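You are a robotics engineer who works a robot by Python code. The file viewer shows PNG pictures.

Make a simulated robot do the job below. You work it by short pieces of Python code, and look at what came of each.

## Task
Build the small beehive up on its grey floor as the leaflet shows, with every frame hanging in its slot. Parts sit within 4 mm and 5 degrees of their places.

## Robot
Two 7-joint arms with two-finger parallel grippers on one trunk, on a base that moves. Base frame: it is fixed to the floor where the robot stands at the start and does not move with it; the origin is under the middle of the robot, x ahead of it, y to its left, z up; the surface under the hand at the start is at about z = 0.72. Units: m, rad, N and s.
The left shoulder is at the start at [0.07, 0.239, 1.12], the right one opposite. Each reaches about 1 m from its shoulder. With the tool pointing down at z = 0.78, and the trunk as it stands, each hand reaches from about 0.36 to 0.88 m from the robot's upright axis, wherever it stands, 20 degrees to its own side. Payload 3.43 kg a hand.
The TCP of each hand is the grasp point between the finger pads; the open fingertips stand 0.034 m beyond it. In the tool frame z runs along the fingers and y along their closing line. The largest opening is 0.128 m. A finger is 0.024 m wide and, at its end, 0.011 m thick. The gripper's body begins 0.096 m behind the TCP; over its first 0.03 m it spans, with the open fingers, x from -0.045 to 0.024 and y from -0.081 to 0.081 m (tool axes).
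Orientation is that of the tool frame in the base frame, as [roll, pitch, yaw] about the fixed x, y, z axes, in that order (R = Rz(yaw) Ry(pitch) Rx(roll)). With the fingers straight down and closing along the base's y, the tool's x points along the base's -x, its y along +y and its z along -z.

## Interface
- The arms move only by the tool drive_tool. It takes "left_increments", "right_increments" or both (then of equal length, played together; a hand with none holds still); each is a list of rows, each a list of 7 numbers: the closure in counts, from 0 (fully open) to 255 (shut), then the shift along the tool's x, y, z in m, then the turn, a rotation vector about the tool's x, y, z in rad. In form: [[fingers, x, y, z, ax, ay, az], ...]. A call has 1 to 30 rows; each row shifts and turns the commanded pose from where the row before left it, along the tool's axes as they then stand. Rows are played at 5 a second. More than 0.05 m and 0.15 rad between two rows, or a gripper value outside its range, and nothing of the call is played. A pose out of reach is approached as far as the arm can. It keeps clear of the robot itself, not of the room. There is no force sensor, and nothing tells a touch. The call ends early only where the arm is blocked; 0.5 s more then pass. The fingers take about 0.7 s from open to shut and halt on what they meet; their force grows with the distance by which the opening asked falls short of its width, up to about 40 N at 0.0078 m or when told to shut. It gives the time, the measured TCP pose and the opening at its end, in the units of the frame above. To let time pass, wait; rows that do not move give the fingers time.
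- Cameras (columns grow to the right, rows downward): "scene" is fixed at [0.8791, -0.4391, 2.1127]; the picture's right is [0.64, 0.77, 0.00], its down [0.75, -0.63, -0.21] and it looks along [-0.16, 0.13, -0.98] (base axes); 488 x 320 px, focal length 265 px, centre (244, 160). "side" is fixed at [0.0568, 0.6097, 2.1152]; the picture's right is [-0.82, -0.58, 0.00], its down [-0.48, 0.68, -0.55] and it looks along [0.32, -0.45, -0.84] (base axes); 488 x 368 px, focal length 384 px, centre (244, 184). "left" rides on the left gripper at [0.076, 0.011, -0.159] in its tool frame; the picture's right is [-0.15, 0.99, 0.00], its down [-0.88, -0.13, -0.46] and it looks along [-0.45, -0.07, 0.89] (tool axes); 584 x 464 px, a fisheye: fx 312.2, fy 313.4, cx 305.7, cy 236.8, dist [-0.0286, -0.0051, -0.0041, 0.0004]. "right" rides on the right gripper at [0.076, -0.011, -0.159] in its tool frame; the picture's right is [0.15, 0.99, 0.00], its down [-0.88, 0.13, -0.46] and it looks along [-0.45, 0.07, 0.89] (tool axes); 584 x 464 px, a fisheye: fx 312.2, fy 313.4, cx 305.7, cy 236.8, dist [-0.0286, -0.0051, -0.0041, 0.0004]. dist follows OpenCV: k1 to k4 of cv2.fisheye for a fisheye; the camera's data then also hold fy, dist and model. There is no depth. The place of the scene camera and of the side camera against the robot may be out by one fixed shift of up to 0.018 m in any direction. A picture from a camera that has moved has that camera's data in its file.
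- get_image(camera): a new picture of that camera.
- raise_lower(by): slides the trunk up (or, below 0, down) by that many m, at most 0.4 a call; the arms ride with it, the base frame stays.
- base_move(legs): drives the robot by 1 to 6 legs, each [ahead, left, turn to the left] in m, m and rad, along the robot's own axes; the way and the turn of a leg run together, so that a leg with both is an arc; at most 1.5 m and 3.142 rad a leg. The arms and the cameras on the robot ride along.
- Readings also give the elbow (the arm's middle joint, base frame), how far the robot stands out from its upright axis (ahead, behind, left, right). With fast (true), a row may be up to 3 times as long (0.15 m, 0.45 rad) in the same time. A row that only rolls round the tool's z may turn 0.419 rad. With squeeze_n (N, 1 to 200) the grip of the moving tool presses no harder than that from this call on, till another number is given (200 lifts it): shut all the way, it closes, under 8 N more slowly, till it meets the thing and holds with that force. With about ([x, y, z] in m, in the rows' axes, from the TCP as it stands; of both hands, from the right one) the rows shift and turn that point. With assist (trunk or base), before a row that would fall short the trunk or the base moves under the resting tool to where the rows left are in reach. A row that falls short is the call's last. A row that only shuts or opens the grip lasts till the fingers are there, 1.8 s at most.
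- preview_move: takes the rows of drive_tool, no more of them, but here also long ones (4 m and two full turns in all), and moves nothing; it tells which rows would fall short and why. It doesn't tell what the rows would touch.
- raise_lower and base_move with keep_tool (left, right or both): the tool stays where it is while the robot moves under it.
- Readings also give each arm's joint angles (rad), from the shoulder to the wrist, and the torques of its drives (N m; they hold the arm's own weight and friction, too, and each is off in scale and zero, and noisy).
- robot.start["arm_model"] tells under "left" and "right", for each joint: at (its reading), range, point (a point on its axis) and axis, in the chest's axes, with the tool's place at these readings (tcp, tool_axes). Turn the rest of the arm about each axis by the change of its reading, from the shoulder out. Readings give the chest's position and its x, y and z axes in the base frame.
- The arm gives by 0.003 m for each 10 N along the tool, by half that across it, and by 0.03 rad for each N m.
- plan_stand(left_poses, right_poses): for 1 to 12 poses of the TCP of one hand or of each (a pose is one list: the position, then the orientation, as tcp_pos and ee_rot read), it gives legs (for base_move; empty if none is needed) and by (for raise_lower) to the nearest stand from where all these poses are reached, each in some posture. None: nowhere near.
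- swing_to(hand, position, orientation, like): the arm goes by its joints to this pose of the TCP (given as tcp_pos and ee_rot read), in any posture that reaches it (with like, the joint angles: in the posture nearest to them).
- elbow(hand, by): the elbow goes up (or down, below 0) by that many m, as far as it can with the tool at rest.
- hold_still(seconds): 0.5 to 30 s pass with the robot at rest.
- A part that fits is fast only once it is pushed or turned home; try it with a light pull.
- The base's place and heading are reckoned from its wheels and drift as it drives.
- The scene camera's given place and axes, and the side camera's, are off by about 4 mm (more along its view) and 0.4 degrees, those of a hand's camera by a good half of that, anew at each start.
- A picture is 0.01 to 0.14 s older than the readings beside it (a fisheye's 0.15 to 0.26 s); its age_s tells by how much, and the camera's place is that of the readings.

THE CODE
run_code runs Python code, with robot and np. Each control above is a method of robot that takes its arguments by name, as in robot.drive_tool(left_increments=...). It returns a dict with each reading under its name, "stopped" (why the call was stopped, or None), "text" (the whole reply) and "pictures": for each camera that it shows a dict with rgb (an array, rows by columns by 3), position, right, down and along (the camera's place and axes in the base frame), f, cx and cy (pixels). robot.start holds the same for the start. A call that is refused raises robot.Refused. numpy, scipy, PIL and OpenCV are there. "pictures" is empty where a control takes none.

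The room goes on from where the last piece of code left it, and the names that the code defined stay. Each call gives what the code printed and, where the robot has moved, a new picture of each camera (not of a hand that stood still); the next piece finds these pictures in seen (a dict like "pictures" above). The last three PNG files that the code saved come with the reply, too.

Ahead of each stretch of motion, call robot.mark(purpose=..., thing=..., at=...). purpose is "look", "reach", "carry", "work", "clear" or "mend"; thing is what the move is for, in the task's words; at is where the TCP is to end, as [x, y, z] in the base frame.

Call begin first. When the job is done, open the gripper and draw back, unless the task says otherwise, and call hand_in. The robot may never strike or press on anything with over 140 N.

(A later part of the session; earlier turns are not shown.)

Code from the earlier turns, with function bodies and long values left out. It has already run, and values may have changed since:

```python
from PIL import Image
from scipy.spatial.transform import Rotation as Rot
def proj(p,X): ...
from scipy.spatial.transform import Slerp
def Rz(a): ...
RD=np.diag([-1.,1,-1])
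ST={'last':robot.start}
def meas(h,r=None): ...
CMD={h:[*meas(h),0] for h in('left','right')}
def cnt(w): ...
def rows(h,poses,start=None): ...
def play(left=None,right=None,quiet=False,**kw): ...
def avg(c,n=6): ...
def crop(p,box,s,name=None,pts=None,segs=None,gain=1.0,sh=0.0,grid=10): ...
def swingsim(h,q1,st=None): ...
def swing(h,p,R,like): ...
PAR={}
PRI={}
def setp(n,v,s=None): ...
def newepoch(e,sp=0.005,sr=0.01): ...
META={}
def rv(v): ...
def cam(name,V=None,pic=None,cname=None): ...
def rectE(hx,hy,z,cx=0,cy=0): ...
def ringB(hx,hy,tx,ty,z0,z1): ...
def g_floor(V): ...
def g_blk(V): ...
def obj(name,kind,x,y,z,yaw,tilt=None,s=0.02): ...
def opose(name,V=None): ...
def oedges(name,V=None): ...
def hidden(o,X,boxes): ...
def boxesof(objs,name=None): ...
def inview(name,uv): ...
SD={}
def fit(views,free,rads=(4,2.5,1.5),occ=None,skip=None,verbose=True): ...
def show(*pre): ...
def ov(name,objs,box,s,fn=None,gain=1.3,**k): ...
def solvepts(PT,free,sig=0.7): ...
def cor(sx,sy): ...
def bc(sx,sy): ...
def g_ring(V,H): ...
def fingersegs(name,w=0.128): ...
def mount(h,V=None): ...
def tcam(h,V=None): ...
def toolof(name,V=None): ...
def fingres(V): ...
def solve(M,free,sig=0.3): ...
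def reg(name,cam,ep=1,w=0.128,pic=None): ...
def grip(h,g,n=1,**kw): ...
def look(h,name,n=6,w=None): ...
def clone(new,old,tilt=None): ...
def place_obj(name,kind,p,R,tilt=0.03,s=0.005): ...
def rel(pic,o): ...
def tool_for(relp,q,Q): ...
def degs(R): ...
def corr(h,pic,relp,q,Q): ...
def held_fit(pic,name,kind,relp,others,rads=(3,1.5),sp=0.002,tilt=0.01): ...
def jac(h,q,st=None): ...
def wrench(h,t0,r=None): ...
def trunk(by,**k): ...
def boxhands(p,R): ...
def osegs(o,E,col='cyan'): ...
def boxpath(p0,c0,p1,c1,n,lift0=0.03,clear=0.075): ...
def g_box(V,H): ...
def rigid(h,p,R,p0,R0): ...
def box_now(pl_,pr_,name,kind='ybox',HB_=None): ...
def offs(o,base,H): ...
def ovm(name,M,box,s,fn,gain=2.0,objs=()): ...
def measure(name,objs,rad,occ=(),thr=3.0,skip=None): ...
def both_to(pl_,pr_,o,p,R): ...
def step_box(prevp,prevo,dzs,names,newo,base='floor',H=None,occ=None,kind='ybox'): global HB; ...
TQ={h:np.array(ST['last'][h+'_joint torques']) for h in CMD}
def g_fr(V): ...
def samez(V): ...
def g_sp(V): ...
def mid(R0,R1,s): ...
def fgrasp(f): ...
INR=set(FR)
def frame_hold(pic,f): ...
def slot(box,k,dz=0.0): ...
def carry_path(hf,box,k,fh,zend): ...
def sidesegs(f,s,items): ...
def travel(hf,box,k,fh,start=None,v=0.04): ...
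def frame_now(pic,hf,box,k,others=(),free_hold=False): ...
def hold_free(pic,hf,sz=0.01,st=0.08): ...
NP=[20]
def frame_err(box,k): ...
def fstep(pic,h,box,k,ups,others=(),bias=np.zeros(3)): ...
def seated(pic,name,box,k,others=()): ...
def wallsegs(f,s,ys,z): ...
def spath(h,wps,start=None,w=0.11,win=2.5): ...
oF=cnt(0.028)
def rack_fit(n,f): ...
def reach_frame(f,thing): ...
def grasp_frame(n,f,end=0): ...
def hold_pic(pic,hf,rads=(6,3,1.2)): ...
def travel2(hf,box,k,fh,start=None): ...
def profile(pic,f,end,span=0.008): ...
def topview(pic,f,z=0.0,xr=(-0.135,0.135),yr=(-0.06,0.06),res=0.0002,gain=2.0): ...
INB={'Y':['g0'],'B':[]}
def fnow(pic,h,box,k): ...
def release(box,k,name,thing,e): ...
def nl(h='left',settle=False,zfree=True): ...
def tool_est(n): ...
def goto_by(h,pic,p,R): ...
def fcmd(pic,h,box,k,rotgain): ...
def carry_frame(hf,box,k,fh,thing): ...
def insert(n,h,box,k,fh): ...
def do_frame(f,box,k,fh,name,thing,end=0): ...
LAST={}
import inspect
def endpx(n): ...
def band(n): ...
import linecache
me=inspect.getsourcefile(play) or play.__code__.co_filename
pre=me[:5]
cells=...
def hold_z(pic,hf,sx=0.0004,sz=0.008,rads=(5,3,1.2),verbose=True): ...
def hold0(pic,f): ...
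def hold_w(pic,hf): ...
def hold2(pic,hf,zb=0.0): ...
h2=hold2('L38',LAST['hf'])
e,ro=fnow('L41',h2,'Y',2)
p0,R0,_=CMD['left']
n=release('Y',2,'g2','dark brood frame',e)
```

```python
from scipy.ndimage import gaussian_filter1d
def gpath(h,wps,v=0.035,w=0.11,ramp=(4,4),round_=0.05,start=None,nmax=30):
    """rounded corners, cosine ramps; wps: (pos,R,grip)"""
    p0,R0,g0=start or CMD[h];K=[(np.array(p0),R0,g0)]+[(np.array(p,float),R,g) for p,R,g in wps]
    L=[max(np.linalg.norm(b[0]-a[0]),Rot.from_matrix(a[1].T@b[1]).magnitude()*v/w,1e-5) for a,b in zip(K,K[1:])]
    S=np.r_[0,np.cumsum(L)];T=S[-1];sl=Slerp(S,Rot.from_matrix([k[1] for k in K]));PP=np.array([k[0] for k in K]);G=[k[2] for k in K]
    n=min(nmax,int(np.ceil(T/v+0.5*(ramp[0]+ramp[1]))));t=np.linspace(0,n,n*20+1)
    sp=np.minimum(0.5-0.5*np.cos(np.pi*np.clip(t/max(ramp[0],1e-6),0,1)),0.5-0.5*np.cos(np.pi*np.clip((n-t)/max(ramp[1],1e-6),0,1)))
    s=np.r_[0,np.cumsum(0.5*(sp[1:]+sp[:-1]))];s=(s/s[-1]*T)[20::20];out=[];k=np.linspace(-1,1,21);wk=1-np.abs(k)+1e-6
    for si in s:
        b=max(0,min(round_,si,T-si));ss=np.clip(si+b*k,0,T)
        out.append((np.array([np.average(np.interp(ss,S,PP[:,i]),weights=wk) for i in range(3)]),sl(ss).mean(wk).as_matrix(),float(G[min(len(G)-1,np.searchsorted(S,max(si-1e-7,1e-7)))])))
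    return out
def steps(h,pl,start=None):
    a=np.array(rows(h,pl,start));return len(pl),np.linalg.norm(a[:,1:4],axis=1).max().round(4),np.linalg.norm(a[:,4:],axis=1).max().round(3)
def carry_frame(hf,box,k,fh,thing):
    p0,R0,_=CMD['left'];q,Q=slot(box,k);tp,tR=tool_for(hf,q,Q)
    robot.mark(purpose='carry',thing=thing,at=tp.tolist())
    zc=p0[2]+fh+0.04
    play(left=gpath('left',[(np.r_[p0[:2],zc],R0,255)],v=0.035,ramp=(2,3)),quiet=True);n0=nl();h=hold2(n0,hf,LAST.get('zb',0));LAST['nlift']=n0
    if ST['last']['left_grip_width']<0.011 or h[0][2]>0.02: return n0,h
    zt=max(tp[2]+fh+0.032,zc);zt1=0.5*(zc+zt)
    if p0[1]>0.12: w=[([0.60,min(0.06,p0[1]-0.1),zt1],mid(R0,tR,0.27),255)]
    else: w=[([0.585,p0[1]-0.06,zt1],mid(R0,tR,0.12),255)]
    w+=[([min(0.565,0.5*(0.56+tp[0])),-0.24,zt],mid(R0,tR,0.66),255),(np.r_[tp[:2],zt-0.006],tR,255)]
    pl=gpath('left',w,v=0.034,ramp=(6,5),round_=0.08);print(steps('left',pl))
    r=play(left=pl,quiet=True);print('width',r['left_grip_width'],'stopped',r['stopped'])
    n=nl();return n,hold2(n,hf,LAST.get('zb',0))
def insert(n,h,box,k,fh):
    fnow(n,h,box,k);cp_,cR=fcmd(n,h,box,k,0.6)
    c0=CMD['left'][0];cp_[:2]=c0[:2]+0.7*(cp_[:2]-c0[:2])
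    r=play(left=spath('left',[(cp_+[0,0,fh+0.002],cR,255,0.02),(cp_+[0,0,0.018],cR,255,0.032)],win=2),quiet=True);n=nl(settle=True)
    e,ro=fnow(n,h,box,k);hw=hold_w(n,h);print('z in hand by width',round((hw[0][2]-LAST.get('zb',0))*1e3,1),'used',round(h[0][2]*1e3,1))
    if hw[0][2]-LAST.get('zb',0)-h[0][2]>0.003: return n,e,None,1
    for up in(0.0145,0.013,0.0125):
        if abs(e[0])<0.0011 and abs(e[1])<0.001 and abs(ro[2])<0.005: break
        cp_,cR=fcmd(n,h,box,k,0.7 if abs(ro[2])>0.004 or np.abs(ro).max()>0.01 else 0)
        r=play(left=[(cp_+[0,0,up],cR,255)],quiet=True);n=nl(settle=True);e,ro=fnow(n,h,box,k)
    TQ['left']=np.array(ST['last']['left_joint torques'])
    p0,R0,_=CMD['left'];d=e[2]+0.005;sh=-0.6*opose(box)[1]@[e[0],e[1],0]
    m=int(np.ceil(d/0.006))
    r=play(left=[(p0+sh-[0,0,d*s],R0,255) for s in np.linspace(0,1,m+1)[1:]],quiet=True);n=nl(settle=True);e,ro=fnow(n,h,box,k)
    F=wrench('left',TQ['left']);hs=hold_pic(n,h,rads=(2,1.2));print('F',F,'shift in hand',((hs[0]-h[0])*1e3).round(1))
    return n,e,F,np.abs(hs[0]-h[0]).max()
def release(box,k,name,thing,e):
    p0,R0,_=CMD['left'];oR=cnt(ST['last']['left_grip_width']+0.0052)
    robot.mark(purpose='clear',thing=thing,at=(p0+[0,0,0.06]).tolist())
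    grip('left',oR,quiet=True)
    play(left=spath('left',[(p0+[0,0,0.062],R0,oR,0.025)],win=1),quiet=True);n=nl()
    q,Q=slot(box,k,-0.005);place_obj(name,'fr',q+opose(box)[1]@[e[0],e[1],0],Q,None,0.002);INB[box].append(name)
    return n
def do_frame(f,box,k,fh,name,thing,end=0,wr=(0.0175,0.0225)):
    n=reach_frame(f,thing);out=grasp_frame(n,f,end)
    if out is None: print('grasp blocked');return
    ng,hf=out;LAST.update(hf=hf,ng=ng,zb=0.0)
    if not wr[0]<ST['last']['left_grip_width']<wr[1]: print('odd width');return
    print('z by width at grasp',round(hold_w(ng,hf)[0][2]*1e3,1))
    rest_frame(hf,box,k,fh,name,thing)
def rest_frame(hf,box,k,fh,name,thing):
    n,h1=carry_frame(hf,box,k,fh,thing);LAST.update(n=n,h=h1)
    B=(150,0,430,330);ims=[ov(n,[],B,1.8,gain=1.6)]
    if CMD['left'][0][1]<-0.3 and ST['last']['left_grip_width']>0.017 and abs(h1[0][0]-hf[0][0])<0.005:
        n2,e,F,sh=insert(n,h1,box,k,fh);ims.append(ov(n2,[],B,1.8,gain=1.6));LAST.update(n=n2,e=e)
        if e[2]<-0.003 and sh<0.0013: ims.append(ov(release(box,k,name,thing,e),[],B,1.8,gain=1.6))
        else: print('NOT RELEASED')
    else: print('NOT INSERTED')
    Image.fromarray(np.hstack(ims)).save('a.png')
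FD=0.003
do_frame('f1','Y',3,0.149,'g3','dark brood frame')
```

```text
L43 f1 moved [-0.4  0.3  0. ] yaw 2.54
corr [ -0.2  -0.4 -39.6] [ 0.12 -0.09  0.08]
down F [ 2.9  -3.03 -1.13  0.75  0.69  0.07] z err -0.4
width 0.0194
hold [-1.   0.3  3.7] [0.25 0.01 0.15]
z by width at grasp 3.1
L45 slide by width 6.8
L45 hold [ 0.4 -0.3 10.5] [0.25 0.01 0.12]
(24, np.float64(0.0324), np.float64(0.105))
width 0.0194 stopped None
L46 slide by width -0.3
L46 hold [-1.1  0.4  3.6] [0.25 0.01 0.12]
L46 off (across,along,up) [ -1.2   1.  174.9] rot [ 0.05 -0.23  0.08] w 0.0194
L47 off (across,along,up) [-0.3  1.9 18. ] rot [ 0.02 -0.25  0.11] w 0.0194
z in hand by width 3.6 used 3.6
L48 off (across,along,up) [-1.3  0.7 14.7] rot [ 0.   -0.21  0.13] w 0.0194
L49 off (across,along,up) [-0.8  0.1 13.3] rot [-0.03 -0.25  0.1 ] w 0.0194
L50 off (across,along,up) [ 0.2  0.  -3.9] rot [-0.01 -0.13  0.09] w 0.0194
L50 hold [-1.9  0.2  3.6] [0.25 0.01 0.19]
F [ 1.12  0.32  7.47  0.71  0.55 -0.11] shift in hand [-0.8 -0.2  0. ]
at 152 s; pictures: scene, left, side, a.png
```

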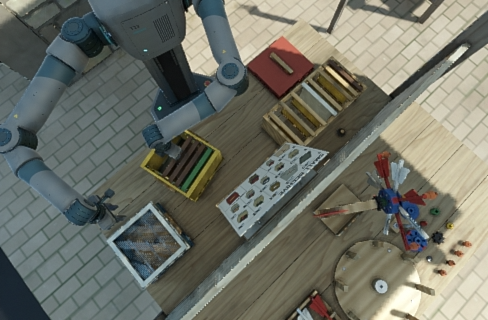

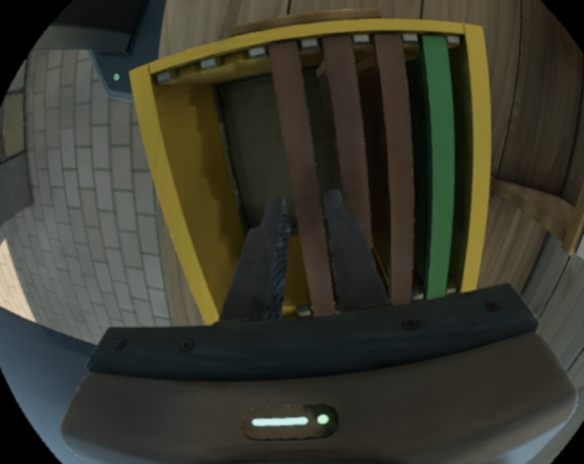

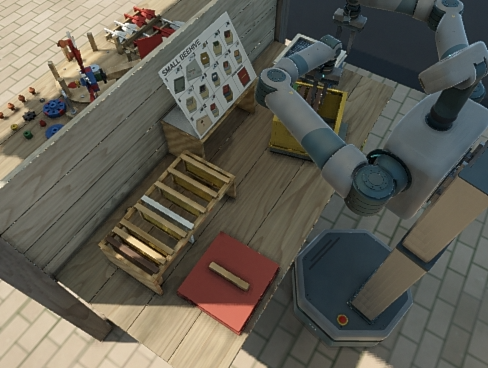

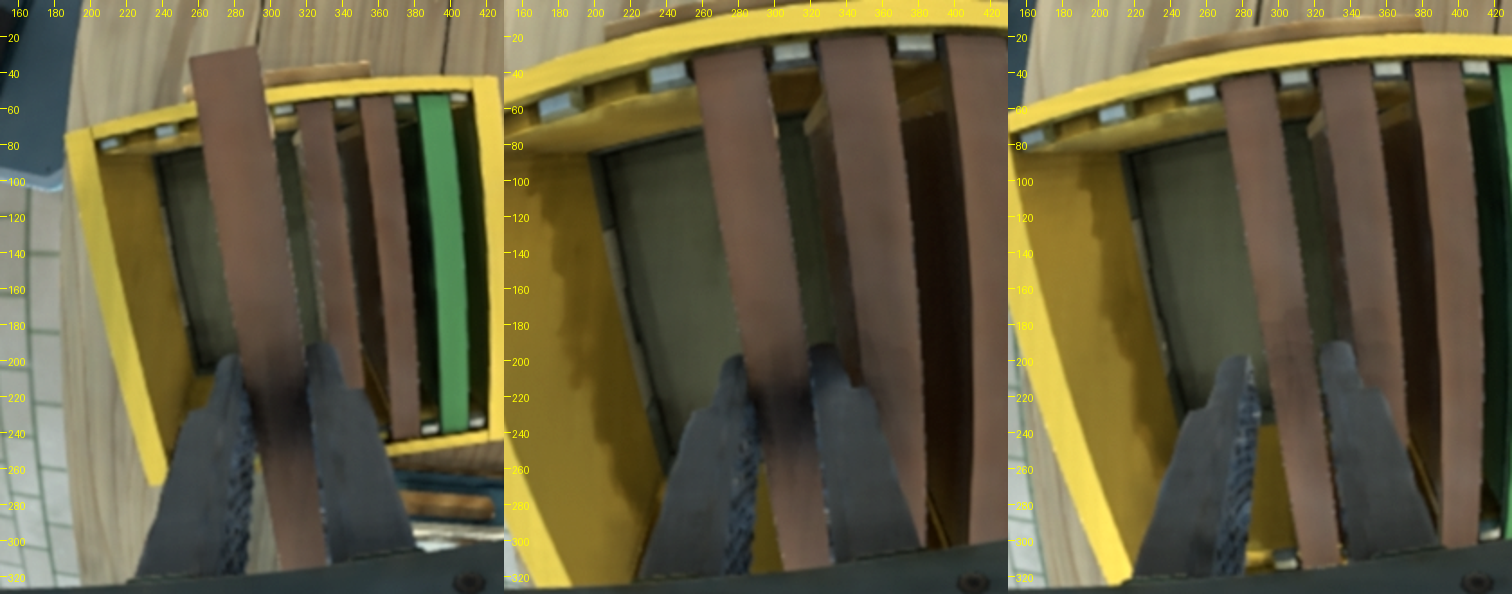

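```python
def grasp_frame(n,f,end=0):
    gp,gR=fgrasp(f);cp_,cR=goto_by('left',n,gp,gR);print('corr',((cp_-CMD['left'][0])*1e3).round(1),degs(cR@CMD['left'][1].T))
    cR=mid(CMD['left'][1],cR,0.7);u=lambda dep:np.array([0,0,0.034-FD-dep])
    if end:
        sh=-end*0.002*opose(f)[1][:,1];oN=cnt(0.0235)
        ps=[(cp_+u(-0.004),cR,oF),(cp_+u(0.004),cR,oF),(cp_+sh+u(0.0055),cR,oN),(cp_+sh+u(0.0065),cR,oN),(cp_+sh+u(0.012),cR,oN),(cp_+sh+u(0.022),cR,oN),(cp_+sh,cR,oN)]
    else: ps=[(cp_+u(dp),cR,oF) for dp in(-0.003,0.009,0.022,0.034-FD)]
    TQ['left']=np.array(ST['last']['left_joint torques'])
    r=play(left=ps,quiet=True);F=wrench('left',TQ['left']);print('down F',F,'z err',round((meas('left')[0]-CMD['left'][0])[2]*1e3,1))
    if F[2]>9: return None
    r=grip('left',255,quiet=True);print('width',r['left_grip_width'])
    n=nl();return n,frame_hold(n,f)
src=inspect.getsource(carry_frame).replace("h[0][2]>0.02:","h[0][2]>0.024:");exec(src)
n=reach_frame('f11','dark brood frame')
ov(n,['f11','f10'],(200,0,440,330),3,'a.png',gain=1.2)
```

```text
L52 f11 moved [-0.4  0.  -0. ] yaw 2.47
at 157 s; pictures: scene, left, side, a.png
```

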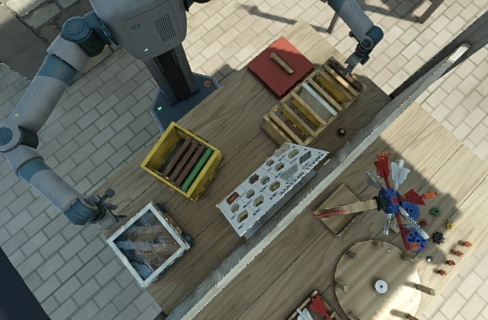

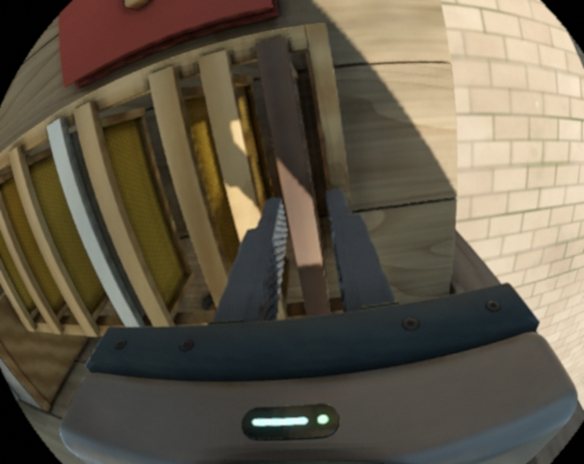

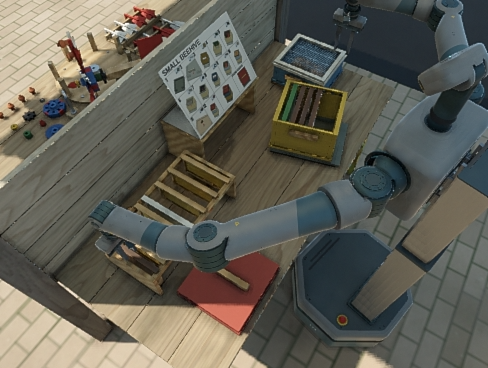

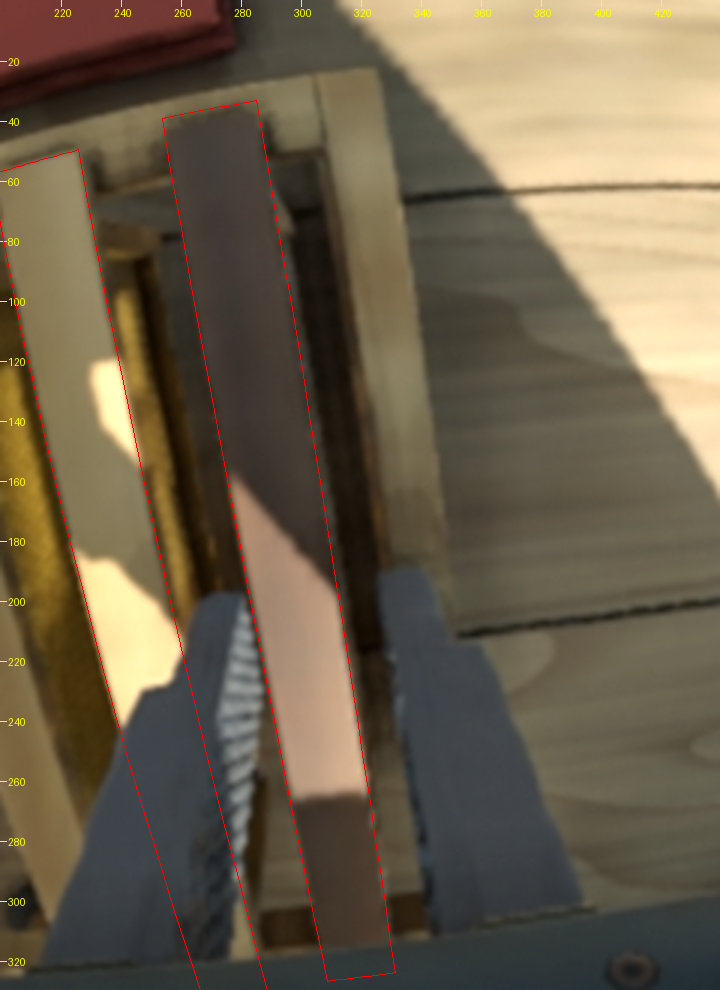

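```python
out=grasp_frame(n,'f11',1)
if out:
    ng,hf=out;LAST.update(hf=hf,ng=ng,zb=0.0);print('z by width',hold_w(ng,hf)[0])
    ov(ng,[],(200,0,440,330),2.5,'b.png',gain=1.2)
    if 0.0175<ST['last']['left_grip_width']<0.0215: rest_frame(hf,'Y',4,0.149,'g4','dark brood frame')
```

```text
corr [ -2.2  -4.9 -39. ] [0.03 0.05 0.34]
down F [15.76  5.12 -4.91 -1.2   3.61 -0.06] z err -0.3
width 0.0193
hold [-2.7  5.3  7.1] [-0.02  0.03 -2.66]
z by width [-0.0028  0.0044  0.0007]
L54 slide by width 3.3
L54 hold [-4.2  2.4 10.4] [-0.02  0.04 -1.6 ]
(30, np.float64(0.0386), np.float64(0.064))
width 0.0193 stopped None
L55 slide by width 2.5
L55 hold [-4.7  1.9  9.7] [-0.02  0.03 -1.29]
L55 off (across,along,up) [ -7.4   0.8 170.9] rot [ 0.28 -0.16 -1.59] w 0.0193
L56 off (across,along,up) [-1.8  0.5 16.4] rot [-0.05  0.04 -0.57] w 0.0193
z in hand by width 3.8 used 9.7
L57 off (across,along,up) [ 0.3  0.2 13.9] rot [-0.02 -0.01 -0.11] w 0.0193
L58 off (across,along,up) [ 0.  -0.1 -3.1] rot [-0.62  0.07 -0.06] w 0.0193
L58 hold [-4.6  1.5  9.7] [-0.02  0.03 -1.18]
F [ 0.75  0.48  3.3  -0.56  0.07  0.01] shift in hand [ 0.1 -0.4 -0. ]
at 178 s; pictures: scene, left, side, b.png, a.png
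```

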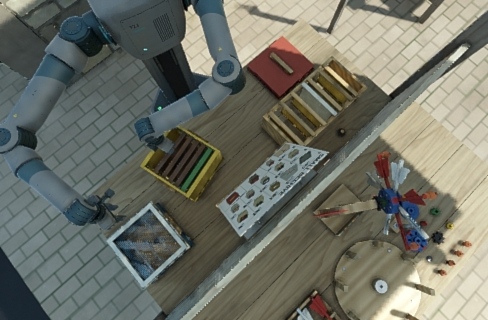

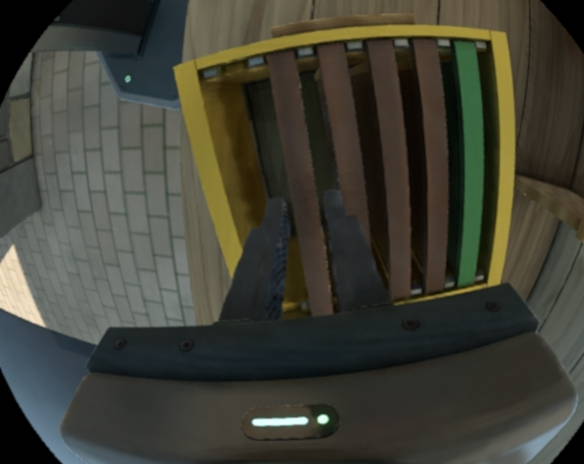

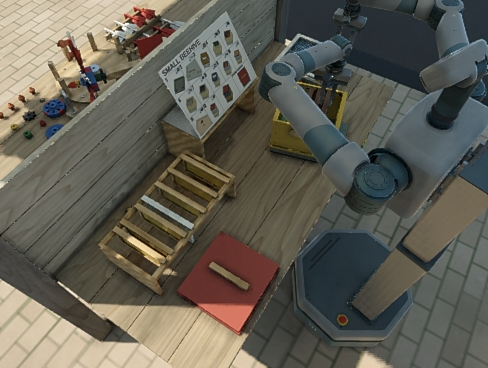

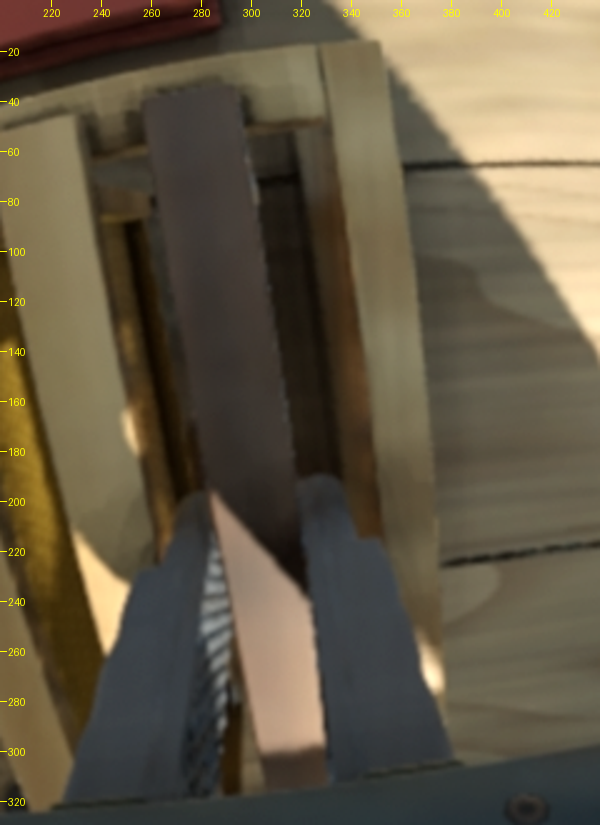

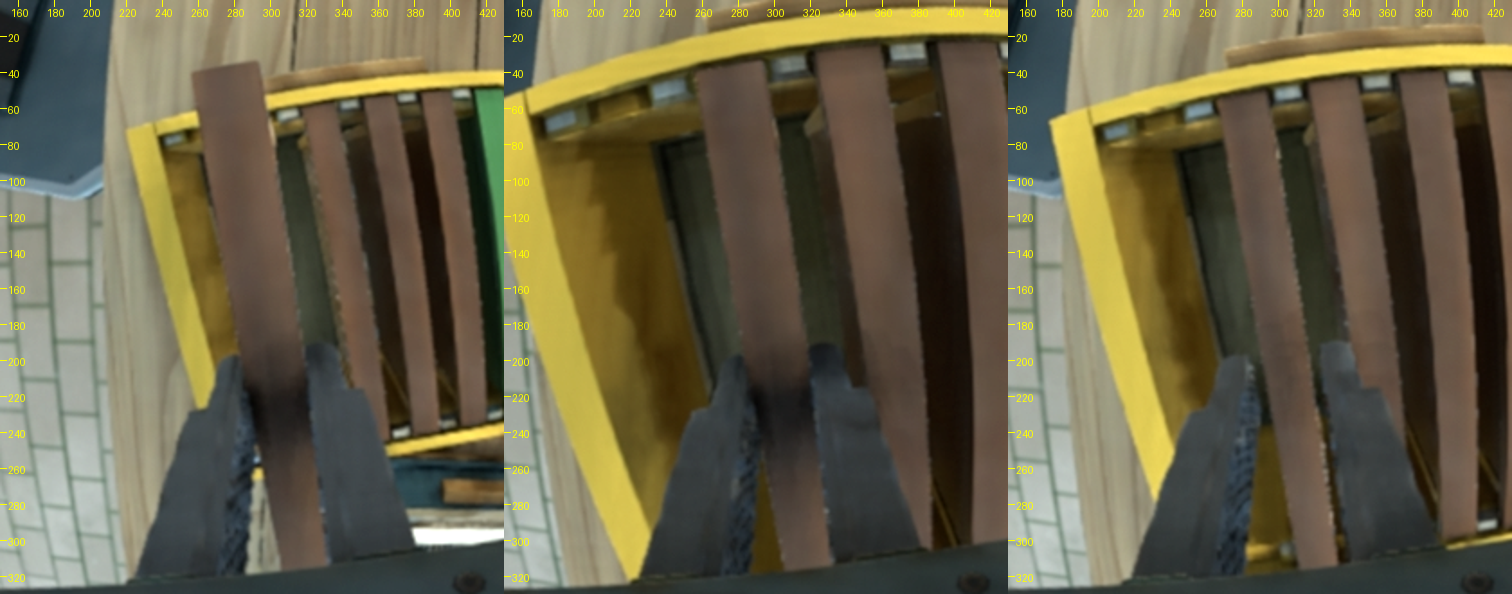

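```python
n='L%d'%NP[0];print(n)
n=look('left','L59b',12)
fit({n:['Y']},['pic.'],rads=(4,2,1.2),occ={n:INB['Y']})
for k,g in enumerate(INB['Y']):
    q,Q=slot('Y',k,-0.005);place_obj(g,'fr',q,Q,0.03,0.003);PRI[g+'.a']=(0,0.001);PAR[g+'.a']=0
    PRI[g+'.z']=(PAR[g+'.z'],0.006)
    fit({n:[g]},[g+'.'],rads=(4,2,1.2),verbose=False,occ={n:['Y']})
    p,R=opose(g);Rb=opose('Y')[1]
    print(g,'near',((p-R[:,0]*0.116-(q-Q[:,0]*0.116))@Rb*1e3).round(1),'far',((p+R[:,0]*0.116-(q+Q[:,0]*0.116))@Rb*1e3).round(1))
ov(n,[],(190,20,400,100),6,'a.png',gain=1.8);ov(n,[],(260,260,470,340),6,'b.png',gain=1.8)
s=cam(None,pic=avg('scene',16),cname='scene');q,Q=slot('Y',3,-0.005)
u,v=proj(s,q).astype(int);crop(s,(u-45,v-45,u+45,v+45),10,'c.png',gain=1.5,sh=0.8,grid=10)
```

```text
L59
{'L59b/Y': (443, 0.15)}
g0 near [ 1.6 -0.   0. ] far [ 2.  -0.  -0.9]
g1 near [ 1.7  0.  -0. ] far [ 2.1  0.  -1.3]
g2 near [ 2.3 -0.  -3. ] far [ 1.7 -0.  -0.8]
g3 near [ 1.2 -0.  -5.1] far [ 1.7  0.  -1.8]
g4 near [0.9 0.5 6. ] far [-4.9  0.5  5.9]
at 178 s; pictures: a.png, b.png, c.png
```

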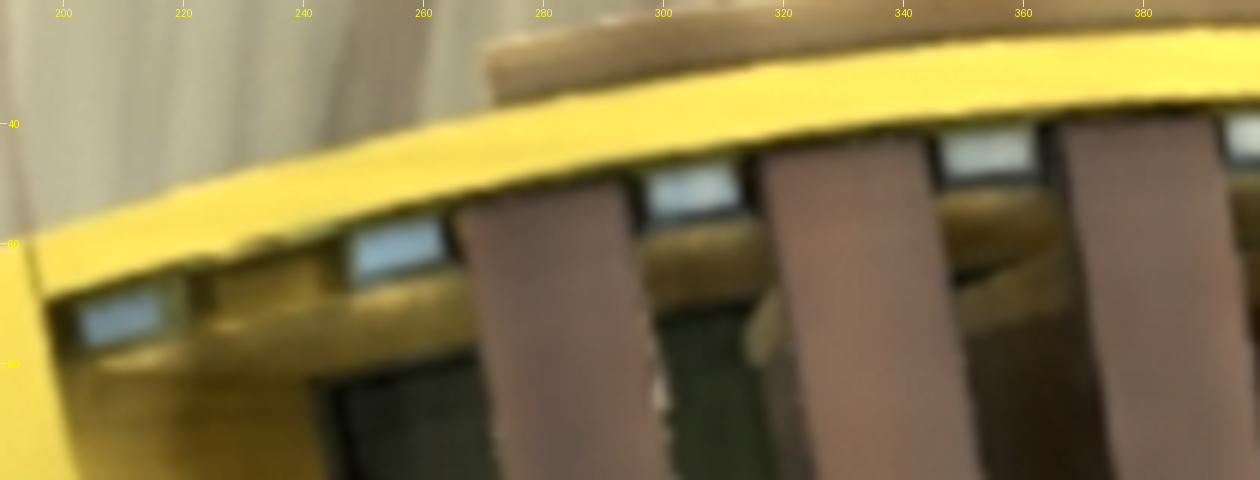

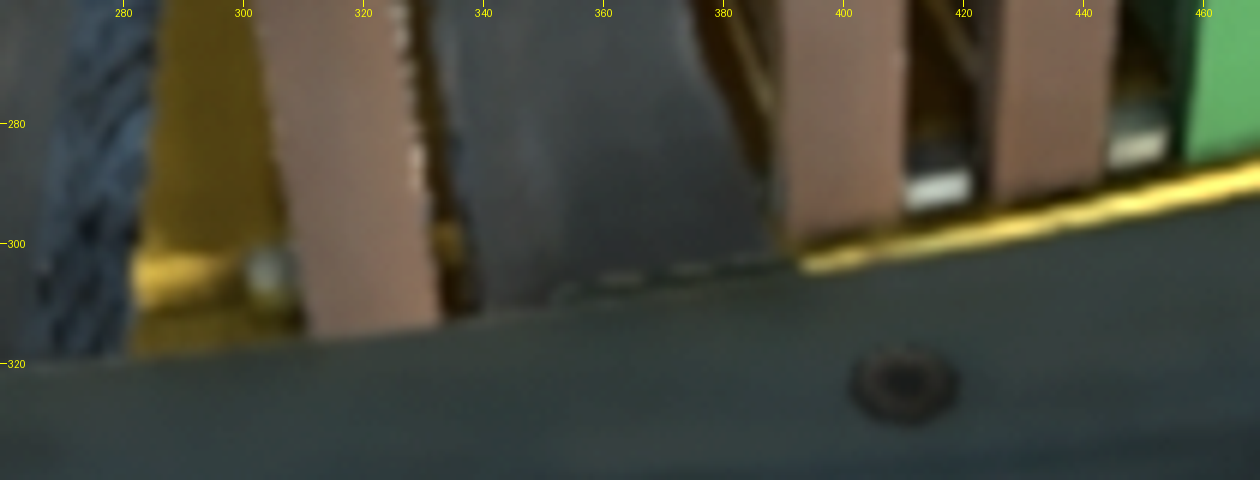

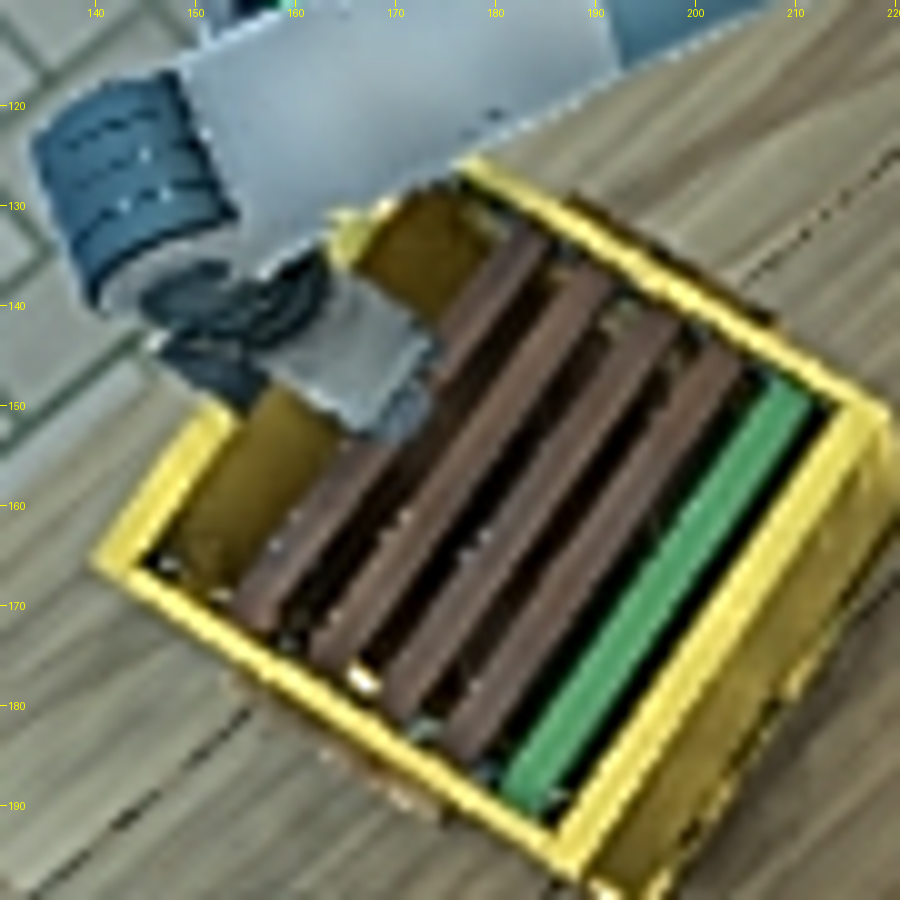

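```python
p,R=opose('Y');place_obj('sY','sp',p,R,None,0.003)
segs=[]
for k in range(5): segs+=osegs('Y',rectE(0.010,0.115,-0.005,(2.5-k)*0.036,0),'cyan')
c=cam('L59b')
crop(c,(170,10,530,340),4,'a.png',segs=list(oedges('Y'))+segs+[(a,b,'lime') for a,b in oedges('sY')],gain=1.6,grid=20)
show('pic.L59b.');print(toolof('L59b')[0],META['L59b']['meas'][0],META['L59b']['cmd'][0])
```

```text
pic.L59b.0=-0.8(0.3) pic.L59b.1=1.6(0.3) pic.L59b.2=-2.2(0.2) pic.L59b.3=0.11(0.06) pic.L59b.4=0.10(0.06) pic.L59b.5=-0.02(0.05)
[ 0.4348 -0.5074  0.9979] [ 0.435  -0.5088  0.9998] [ 0.4371 -0.5095  1.0008]
at 178 s; pictures: a.png
```

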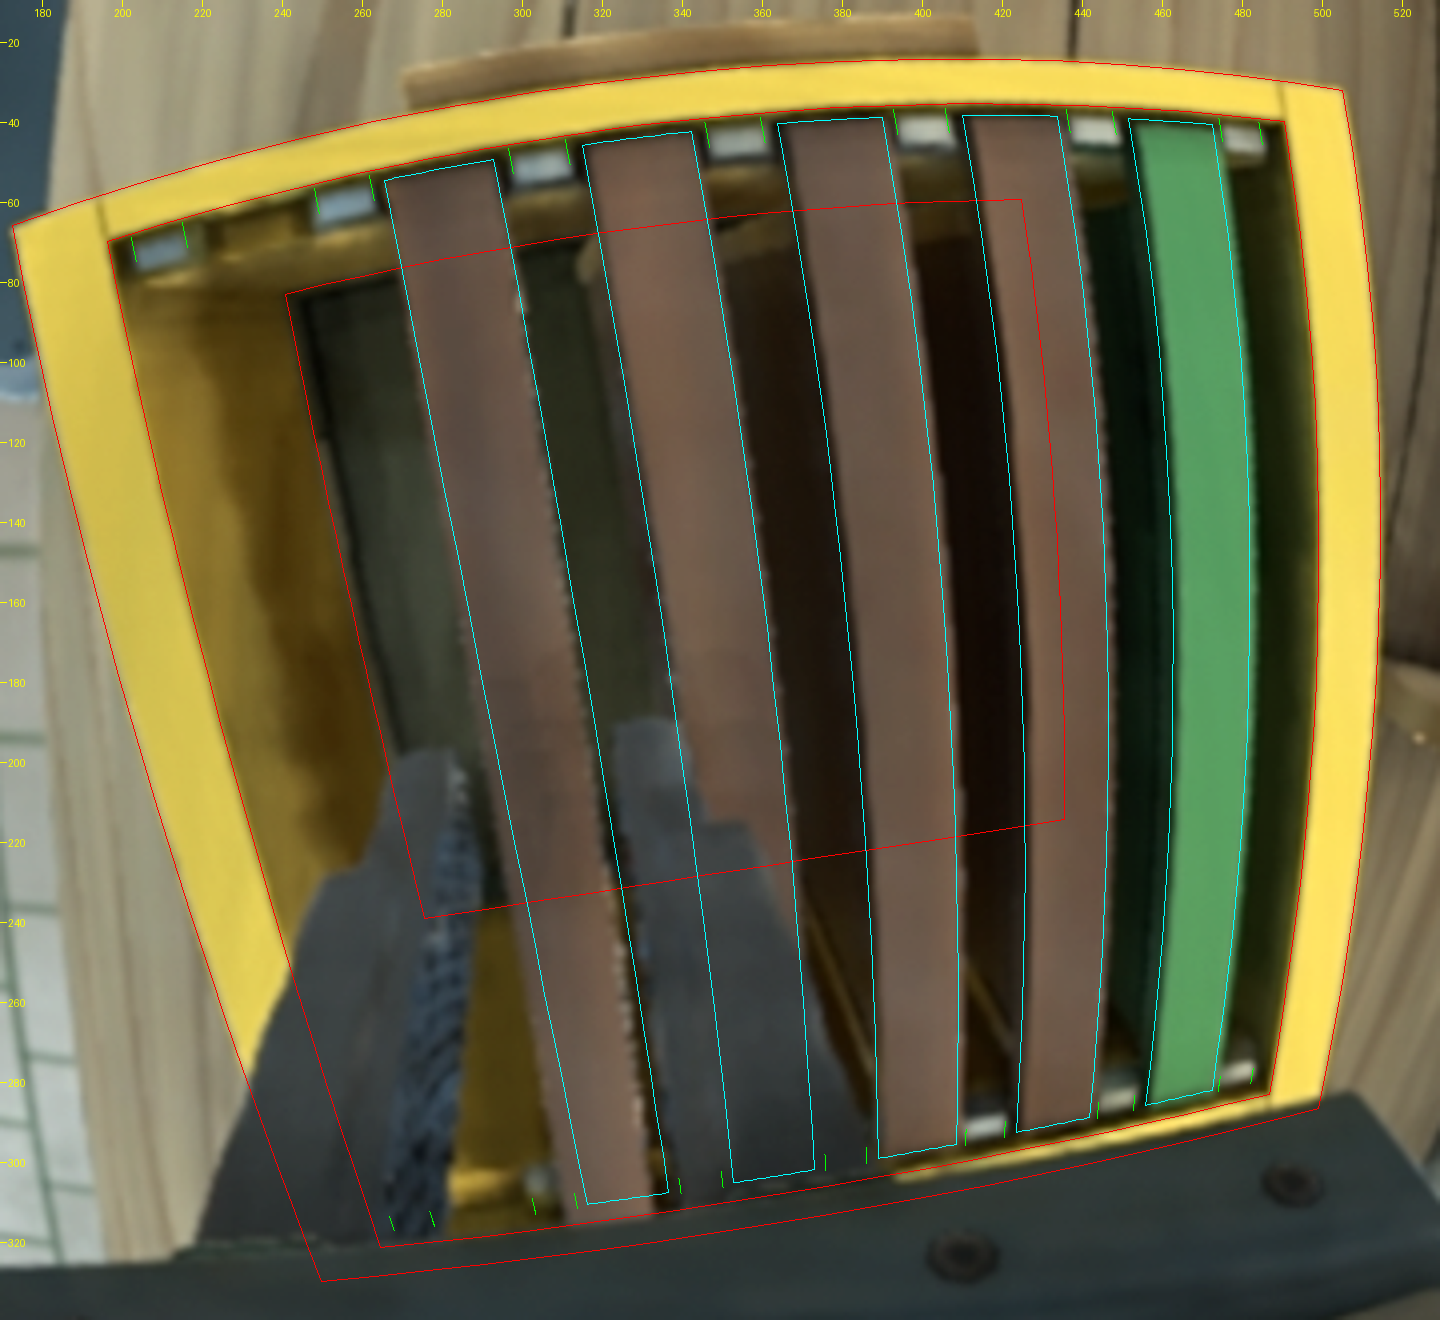

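```python
AC=0.0005
def slot(box,k,dz=0.0):
    p,R=opose(box);return p+R@[(2.5-k)*0.036+AC,0,dz],R@Rz(-np.pi/2)
q,Q=slot('Y',4);Rb=opose('Y')[1]
hstd=(np.array([0.0,0.0003,0.011]),RD.copy())
tp,tR=tool_for(hstd,q+[0,0,-0.001],Q)
cp_,cR=goto_by('left','L59b',tp,tR);cR=mid(CMD['left'][1],cR,0.9)
print(cp_-CMD['left'][0],degs(cR@CMD['left'][1].T))
sh=-0.002*Rb[:,0]
robot.mark(purpose='mend',thing='dark brood frame',at=tp.tolist())
TQ['left']=np.array(ST['last']['left_joint torques'])
r=play(left=[(cp_+sh+[0,0,u],cR,oF) for u in(0.05,0.038,0.028,0.017,0.006,0.0)],quiet=True)
print(wrench('left',TQ['left']),meas('left')[0]-CMD['left'][0])
r=play(left=[(cp_+[0,0,0.0005]+0.0005*Rb[:,0],cR,255)]*3,quiet=True);print(r['left_grip_width'],wrench('left',TQ['left']))
n=nl(settle=True)
fit({n:['Y']},['pic.'],rads=(4,2,1.2),occ={n:INB['Y']})
p,R=toolof(n);print('tool vs slot',((p-q)@Rb*1e3).round(1),degs(R@tR.T))
segs=[]
for k in range(5): segs+=osegs('Y',rectE(0.010,0.115,-0.005,(2.5-k)*0.036+AC,0),'cyan')
crop(cam(n),(170,0,480,340),3,'a.png',segs=segs,gain=1.6,grid=20)
```

```text
[ 0.0015 -0.0043 -0.0568] [-0.15 -0.01  1.19]
[ 1.55  0.88  3.12  0.03  0.52 -0.03] [-0.0021  0.0013 -0.0014]
0.0195 [ 0.6   1.61 -0.02 -0.35  0.39 -0.05]
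{'L60/Y': (407, 0.16)}
tool vs slot [-0.9  0.4 12.3] [-0.11 -0.22 -0.22]
at 181 s; pictures: scene, left, side, a.png
```

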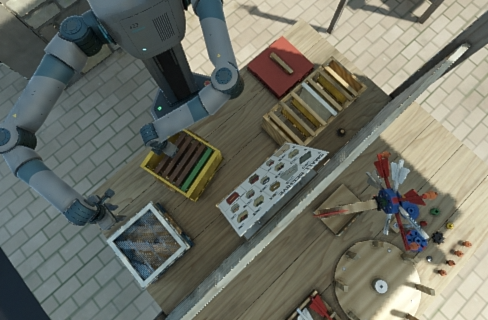

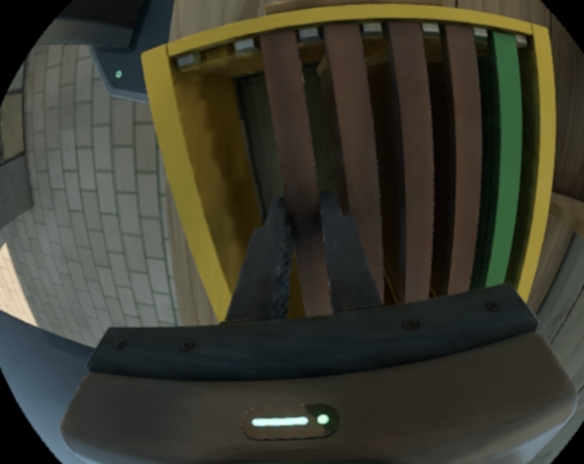

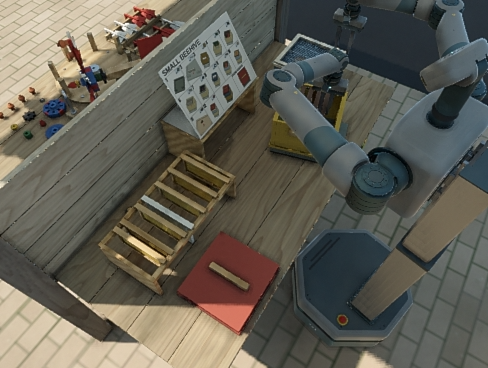

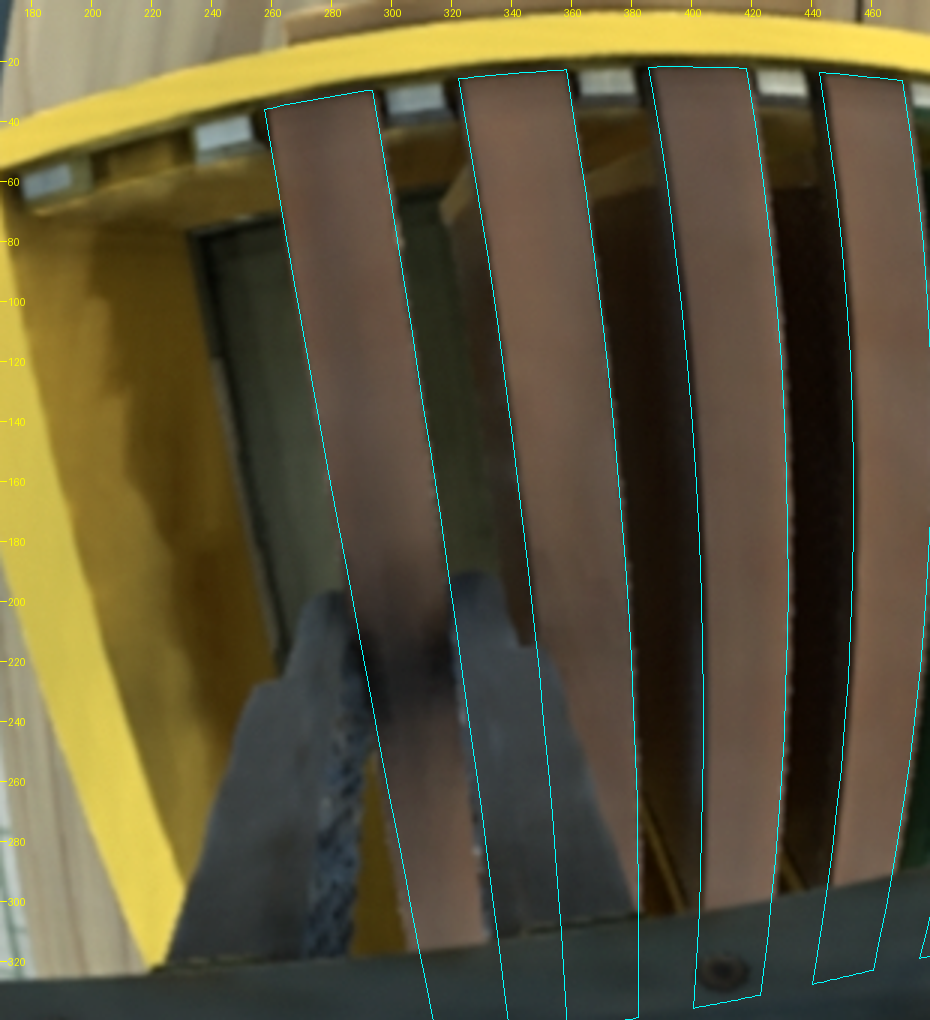

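```python
p0,R0,_=CMD['left'];R1=Rz(np.radians(0.25))@R0;sh=0.0013*Rb[:,0]
TQ['left']=np.array(ST['last']['left_joint torques'])
r=play(left=[(p0+sh,R1,255),(p0+sh-[0,0,0.002],R1,255),(p0+sh-[0,0,0.0048],R1,255)],quiet=True)
n=nl(settle=True);print(wrench('left',TQ['left']),meas('left')[0]-CMD['left'][0])
fit({n:['Y']},['pic.'],rads=(4,2,1.2),occ={n:INB['Y']})
p,R=toolof(n);print('tool vs slot',((p-q)@Rb*1e3).round(1),degs(R@tR.T))
crop(cam(n),(170,0,480,340),3,'a.png',segs=segs,gain=1.6,grid=20)
def barfit(n,box,k,name='hf'):
    q,Q=slot(box,k,-0.005);place_obj(name,'fr',q,Q,0.03,0.002);PRI[name+'.a']=(0,0.001);PAR[name+'.a']=0;PRI[name+'.z']=(PAR[name+'.z'],0.006)
    fit({n:[name]},[name+'.'],rads=(4,2,1.2),verbose=False,occ={n:[box]})
    p,R=opose(name);Rb=opose(box)[1]
    print(k,'near',((p-R[:,0]*0.116-(q-Q[:,0]*0.116))@Rb*1e3).round(1),'far',((p+R[:,0]*0.116-(q+Q[:,0]*0.116))@Rb*1e3).round(1))
barfit('L60','Y',4);barfit(n,'Y',4);barfit(n,'Y',3)
```

```text
[-1.2  -1.07  4.77  0.42  0.11  0.05] [-0.0027  0.0018  0.0006]
{'L61/Y': (402, 0.21)}
tool vs slot [0.4 0.3 8.9] [0.65 0.15 0.05]
4 near [ 1.  -0.   1.4] far [-3.   0.1  5.5]
4 near [ 0.9 -0.   0.4] far [-0.3  0.  -0.1]
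3 near [ 0.9 -0.  -4.8] far [ 1.1  0.  -2.2]
at 182 s; pictures: scene, left, side, a.png
```

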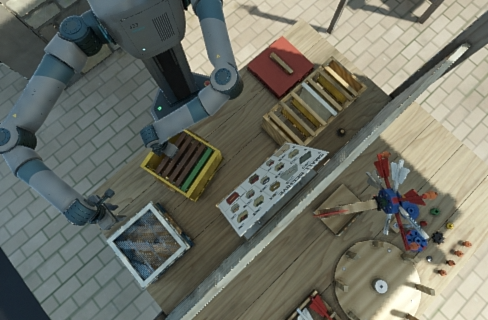

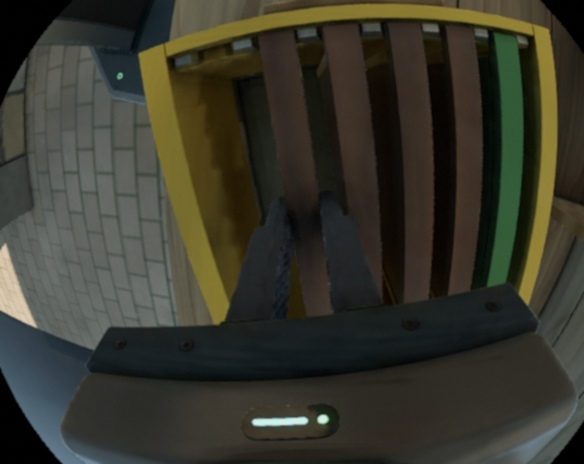

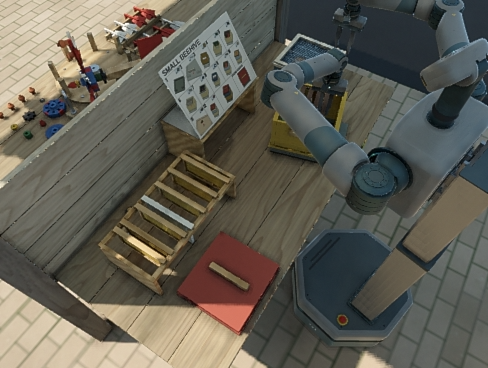

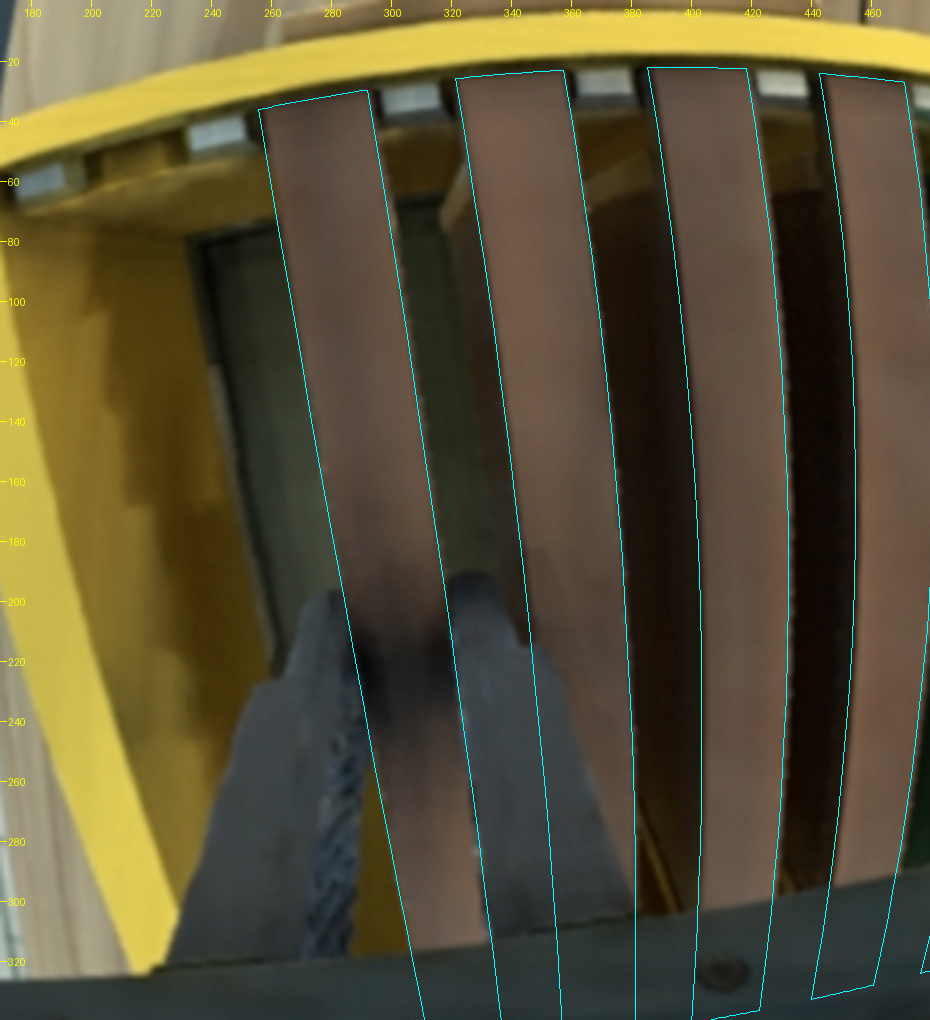

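```python
n=release('Y',4,'g4','dark brood frame',np.zeros(3))
fit({n:['Y']},['pic.'],rads=(4,2,1.2),occ={n:INB['Y']});barfit(n,'Y',4);barfit(n,'Y',3)
crop(cam(n),(170,10,500,340),3,'a.png',segs=segs,gain=1.6,grid=20)
def frame_hold(pic,f):
    """the fingers centre and square the bar; its height follows from the arm's reading"""
    z=META[pic]['meas'][0][2]-PAR[f+'.z']+0.0005;p,R=toolof(pic)
    x=float(np.clip((R.T@(opose(f)[0]-p))[0],-0.003,0.003))
    Rh=META[pic]['meas'][1].T@Rz(np.arctan2(-R[1,0],-R[0,0]))
    Rh=Rz(0)@Rh;a=Rot.from_matrix(Rh@RD.T).as_rotvec();a[2]=0.001;a[0]=0
    h=(np.array([x,0.0003,z]),Rot.from_rotvec(a).as_matrix()@RD);print('hold',(h[0]*1e3).round(1),degs(h[1]@RD.T));INR.discard(f);return h
def hold_w(pic,hf):
    p,R=toolof(pic);place_obj('hf','fr',p+R@hf[0],R@hf[1],0.0005,0.0005)
    PRI['hf.z']=(PAR['hf.z'],0.01);PRI['hf.c']=(PAR['hf.c'],0.003)
    for rad in (3,2,1.2): solve([m for m in measure(pic,['hf'],rad) if m[2] in (0,2)],['hf.'])
    return rel(pic,'hf')
def hold2(pic,hf,zb=0.0):
    h=hold_w(pic,hf);dz=h[0][2]-zb-hf[0][2]
    z=hf[0][2]+(dz if dz>0.003 else 0.2*dz)
    print(pic,'slide by width',round(dz*1e3,1),'y',round(h[0][1]*1e3,1),degs(h[1]@RD.T))
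    return hold_pic(pic,(np.array([hf[0][0],hf[0][1],z]),hf[1]),rads=(8,4,1.2))
for g,f,ps in(('L53','f11',['L54','L55','L56']),('L44','f1',['L45','L46','L47']),('L37','f3',['L38','L39'])):
    h=frame_hold(g,f)
    for n_ in ps: hold2(n_,h)
```

```text
{'L62/Y': (479, 0.15)}
4 near [ 0.8 -0.  -1. ] far [0.5 0.  0.6]
3 near [ 1.3 -0.  -3.8] far [ 1.2  0.  -0.9]
hold [-2.1  0.3  4.1] [ 0.   -0.    0.06]
L54 slide by width -1.0 y 0.7 [0.   0.   0.05]
L54 hold [-5.5  0.6  3.9] [0.   0.   0.05]
L55 slide by width 0.6 y 0.4 [0.   0.   0.02]
L55 hold [-5.8  0.4  4.2] [0.   0.   0.02]
L56 slide by width -0.6 y 0.2 [ 0.  -0.   0.2]
L56 hold [0.6 0.3 4. ] [-0.   -0.    0.14]
hold [-1.1  0.3  3.5] [0.   0.06 0.06]
L45 slide by width 6.7 y -0.3 [-0.    0.06  0.1 ]
L45 hold [ 0.3 -0.3 10.2] [-0.    0.06  0.08]
L46 slide by width 0.0 y 0.4 [-0.    0.06  0.09]
L46 hold [-1.2  0.4  3.5] [-0.    0.06  0.08]
L47 slide by width -0.0 y 0.2 [-0.    0.06  0.19]
L47 hold [3.2 0.3 3.5] [0.   0.06 0.13]
hold [1.8 0.3 8. ] [ 0.   -0.06  0.06]
L38 slide by width 7.7 y 0.4 [ 0.   -0.06  0.02]
L38 hold [ 1.6  0.4 15.7] [ 0.   -0.06  0.03]
L39 slide by width 6.3 y 0.3 [-0.   -0.06  0.17]
L39 hold [ 5.4  0.3 14.3] [-0.   -0.06  0.17]
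at 185 s; pictures: scene, left, side, a.png
```

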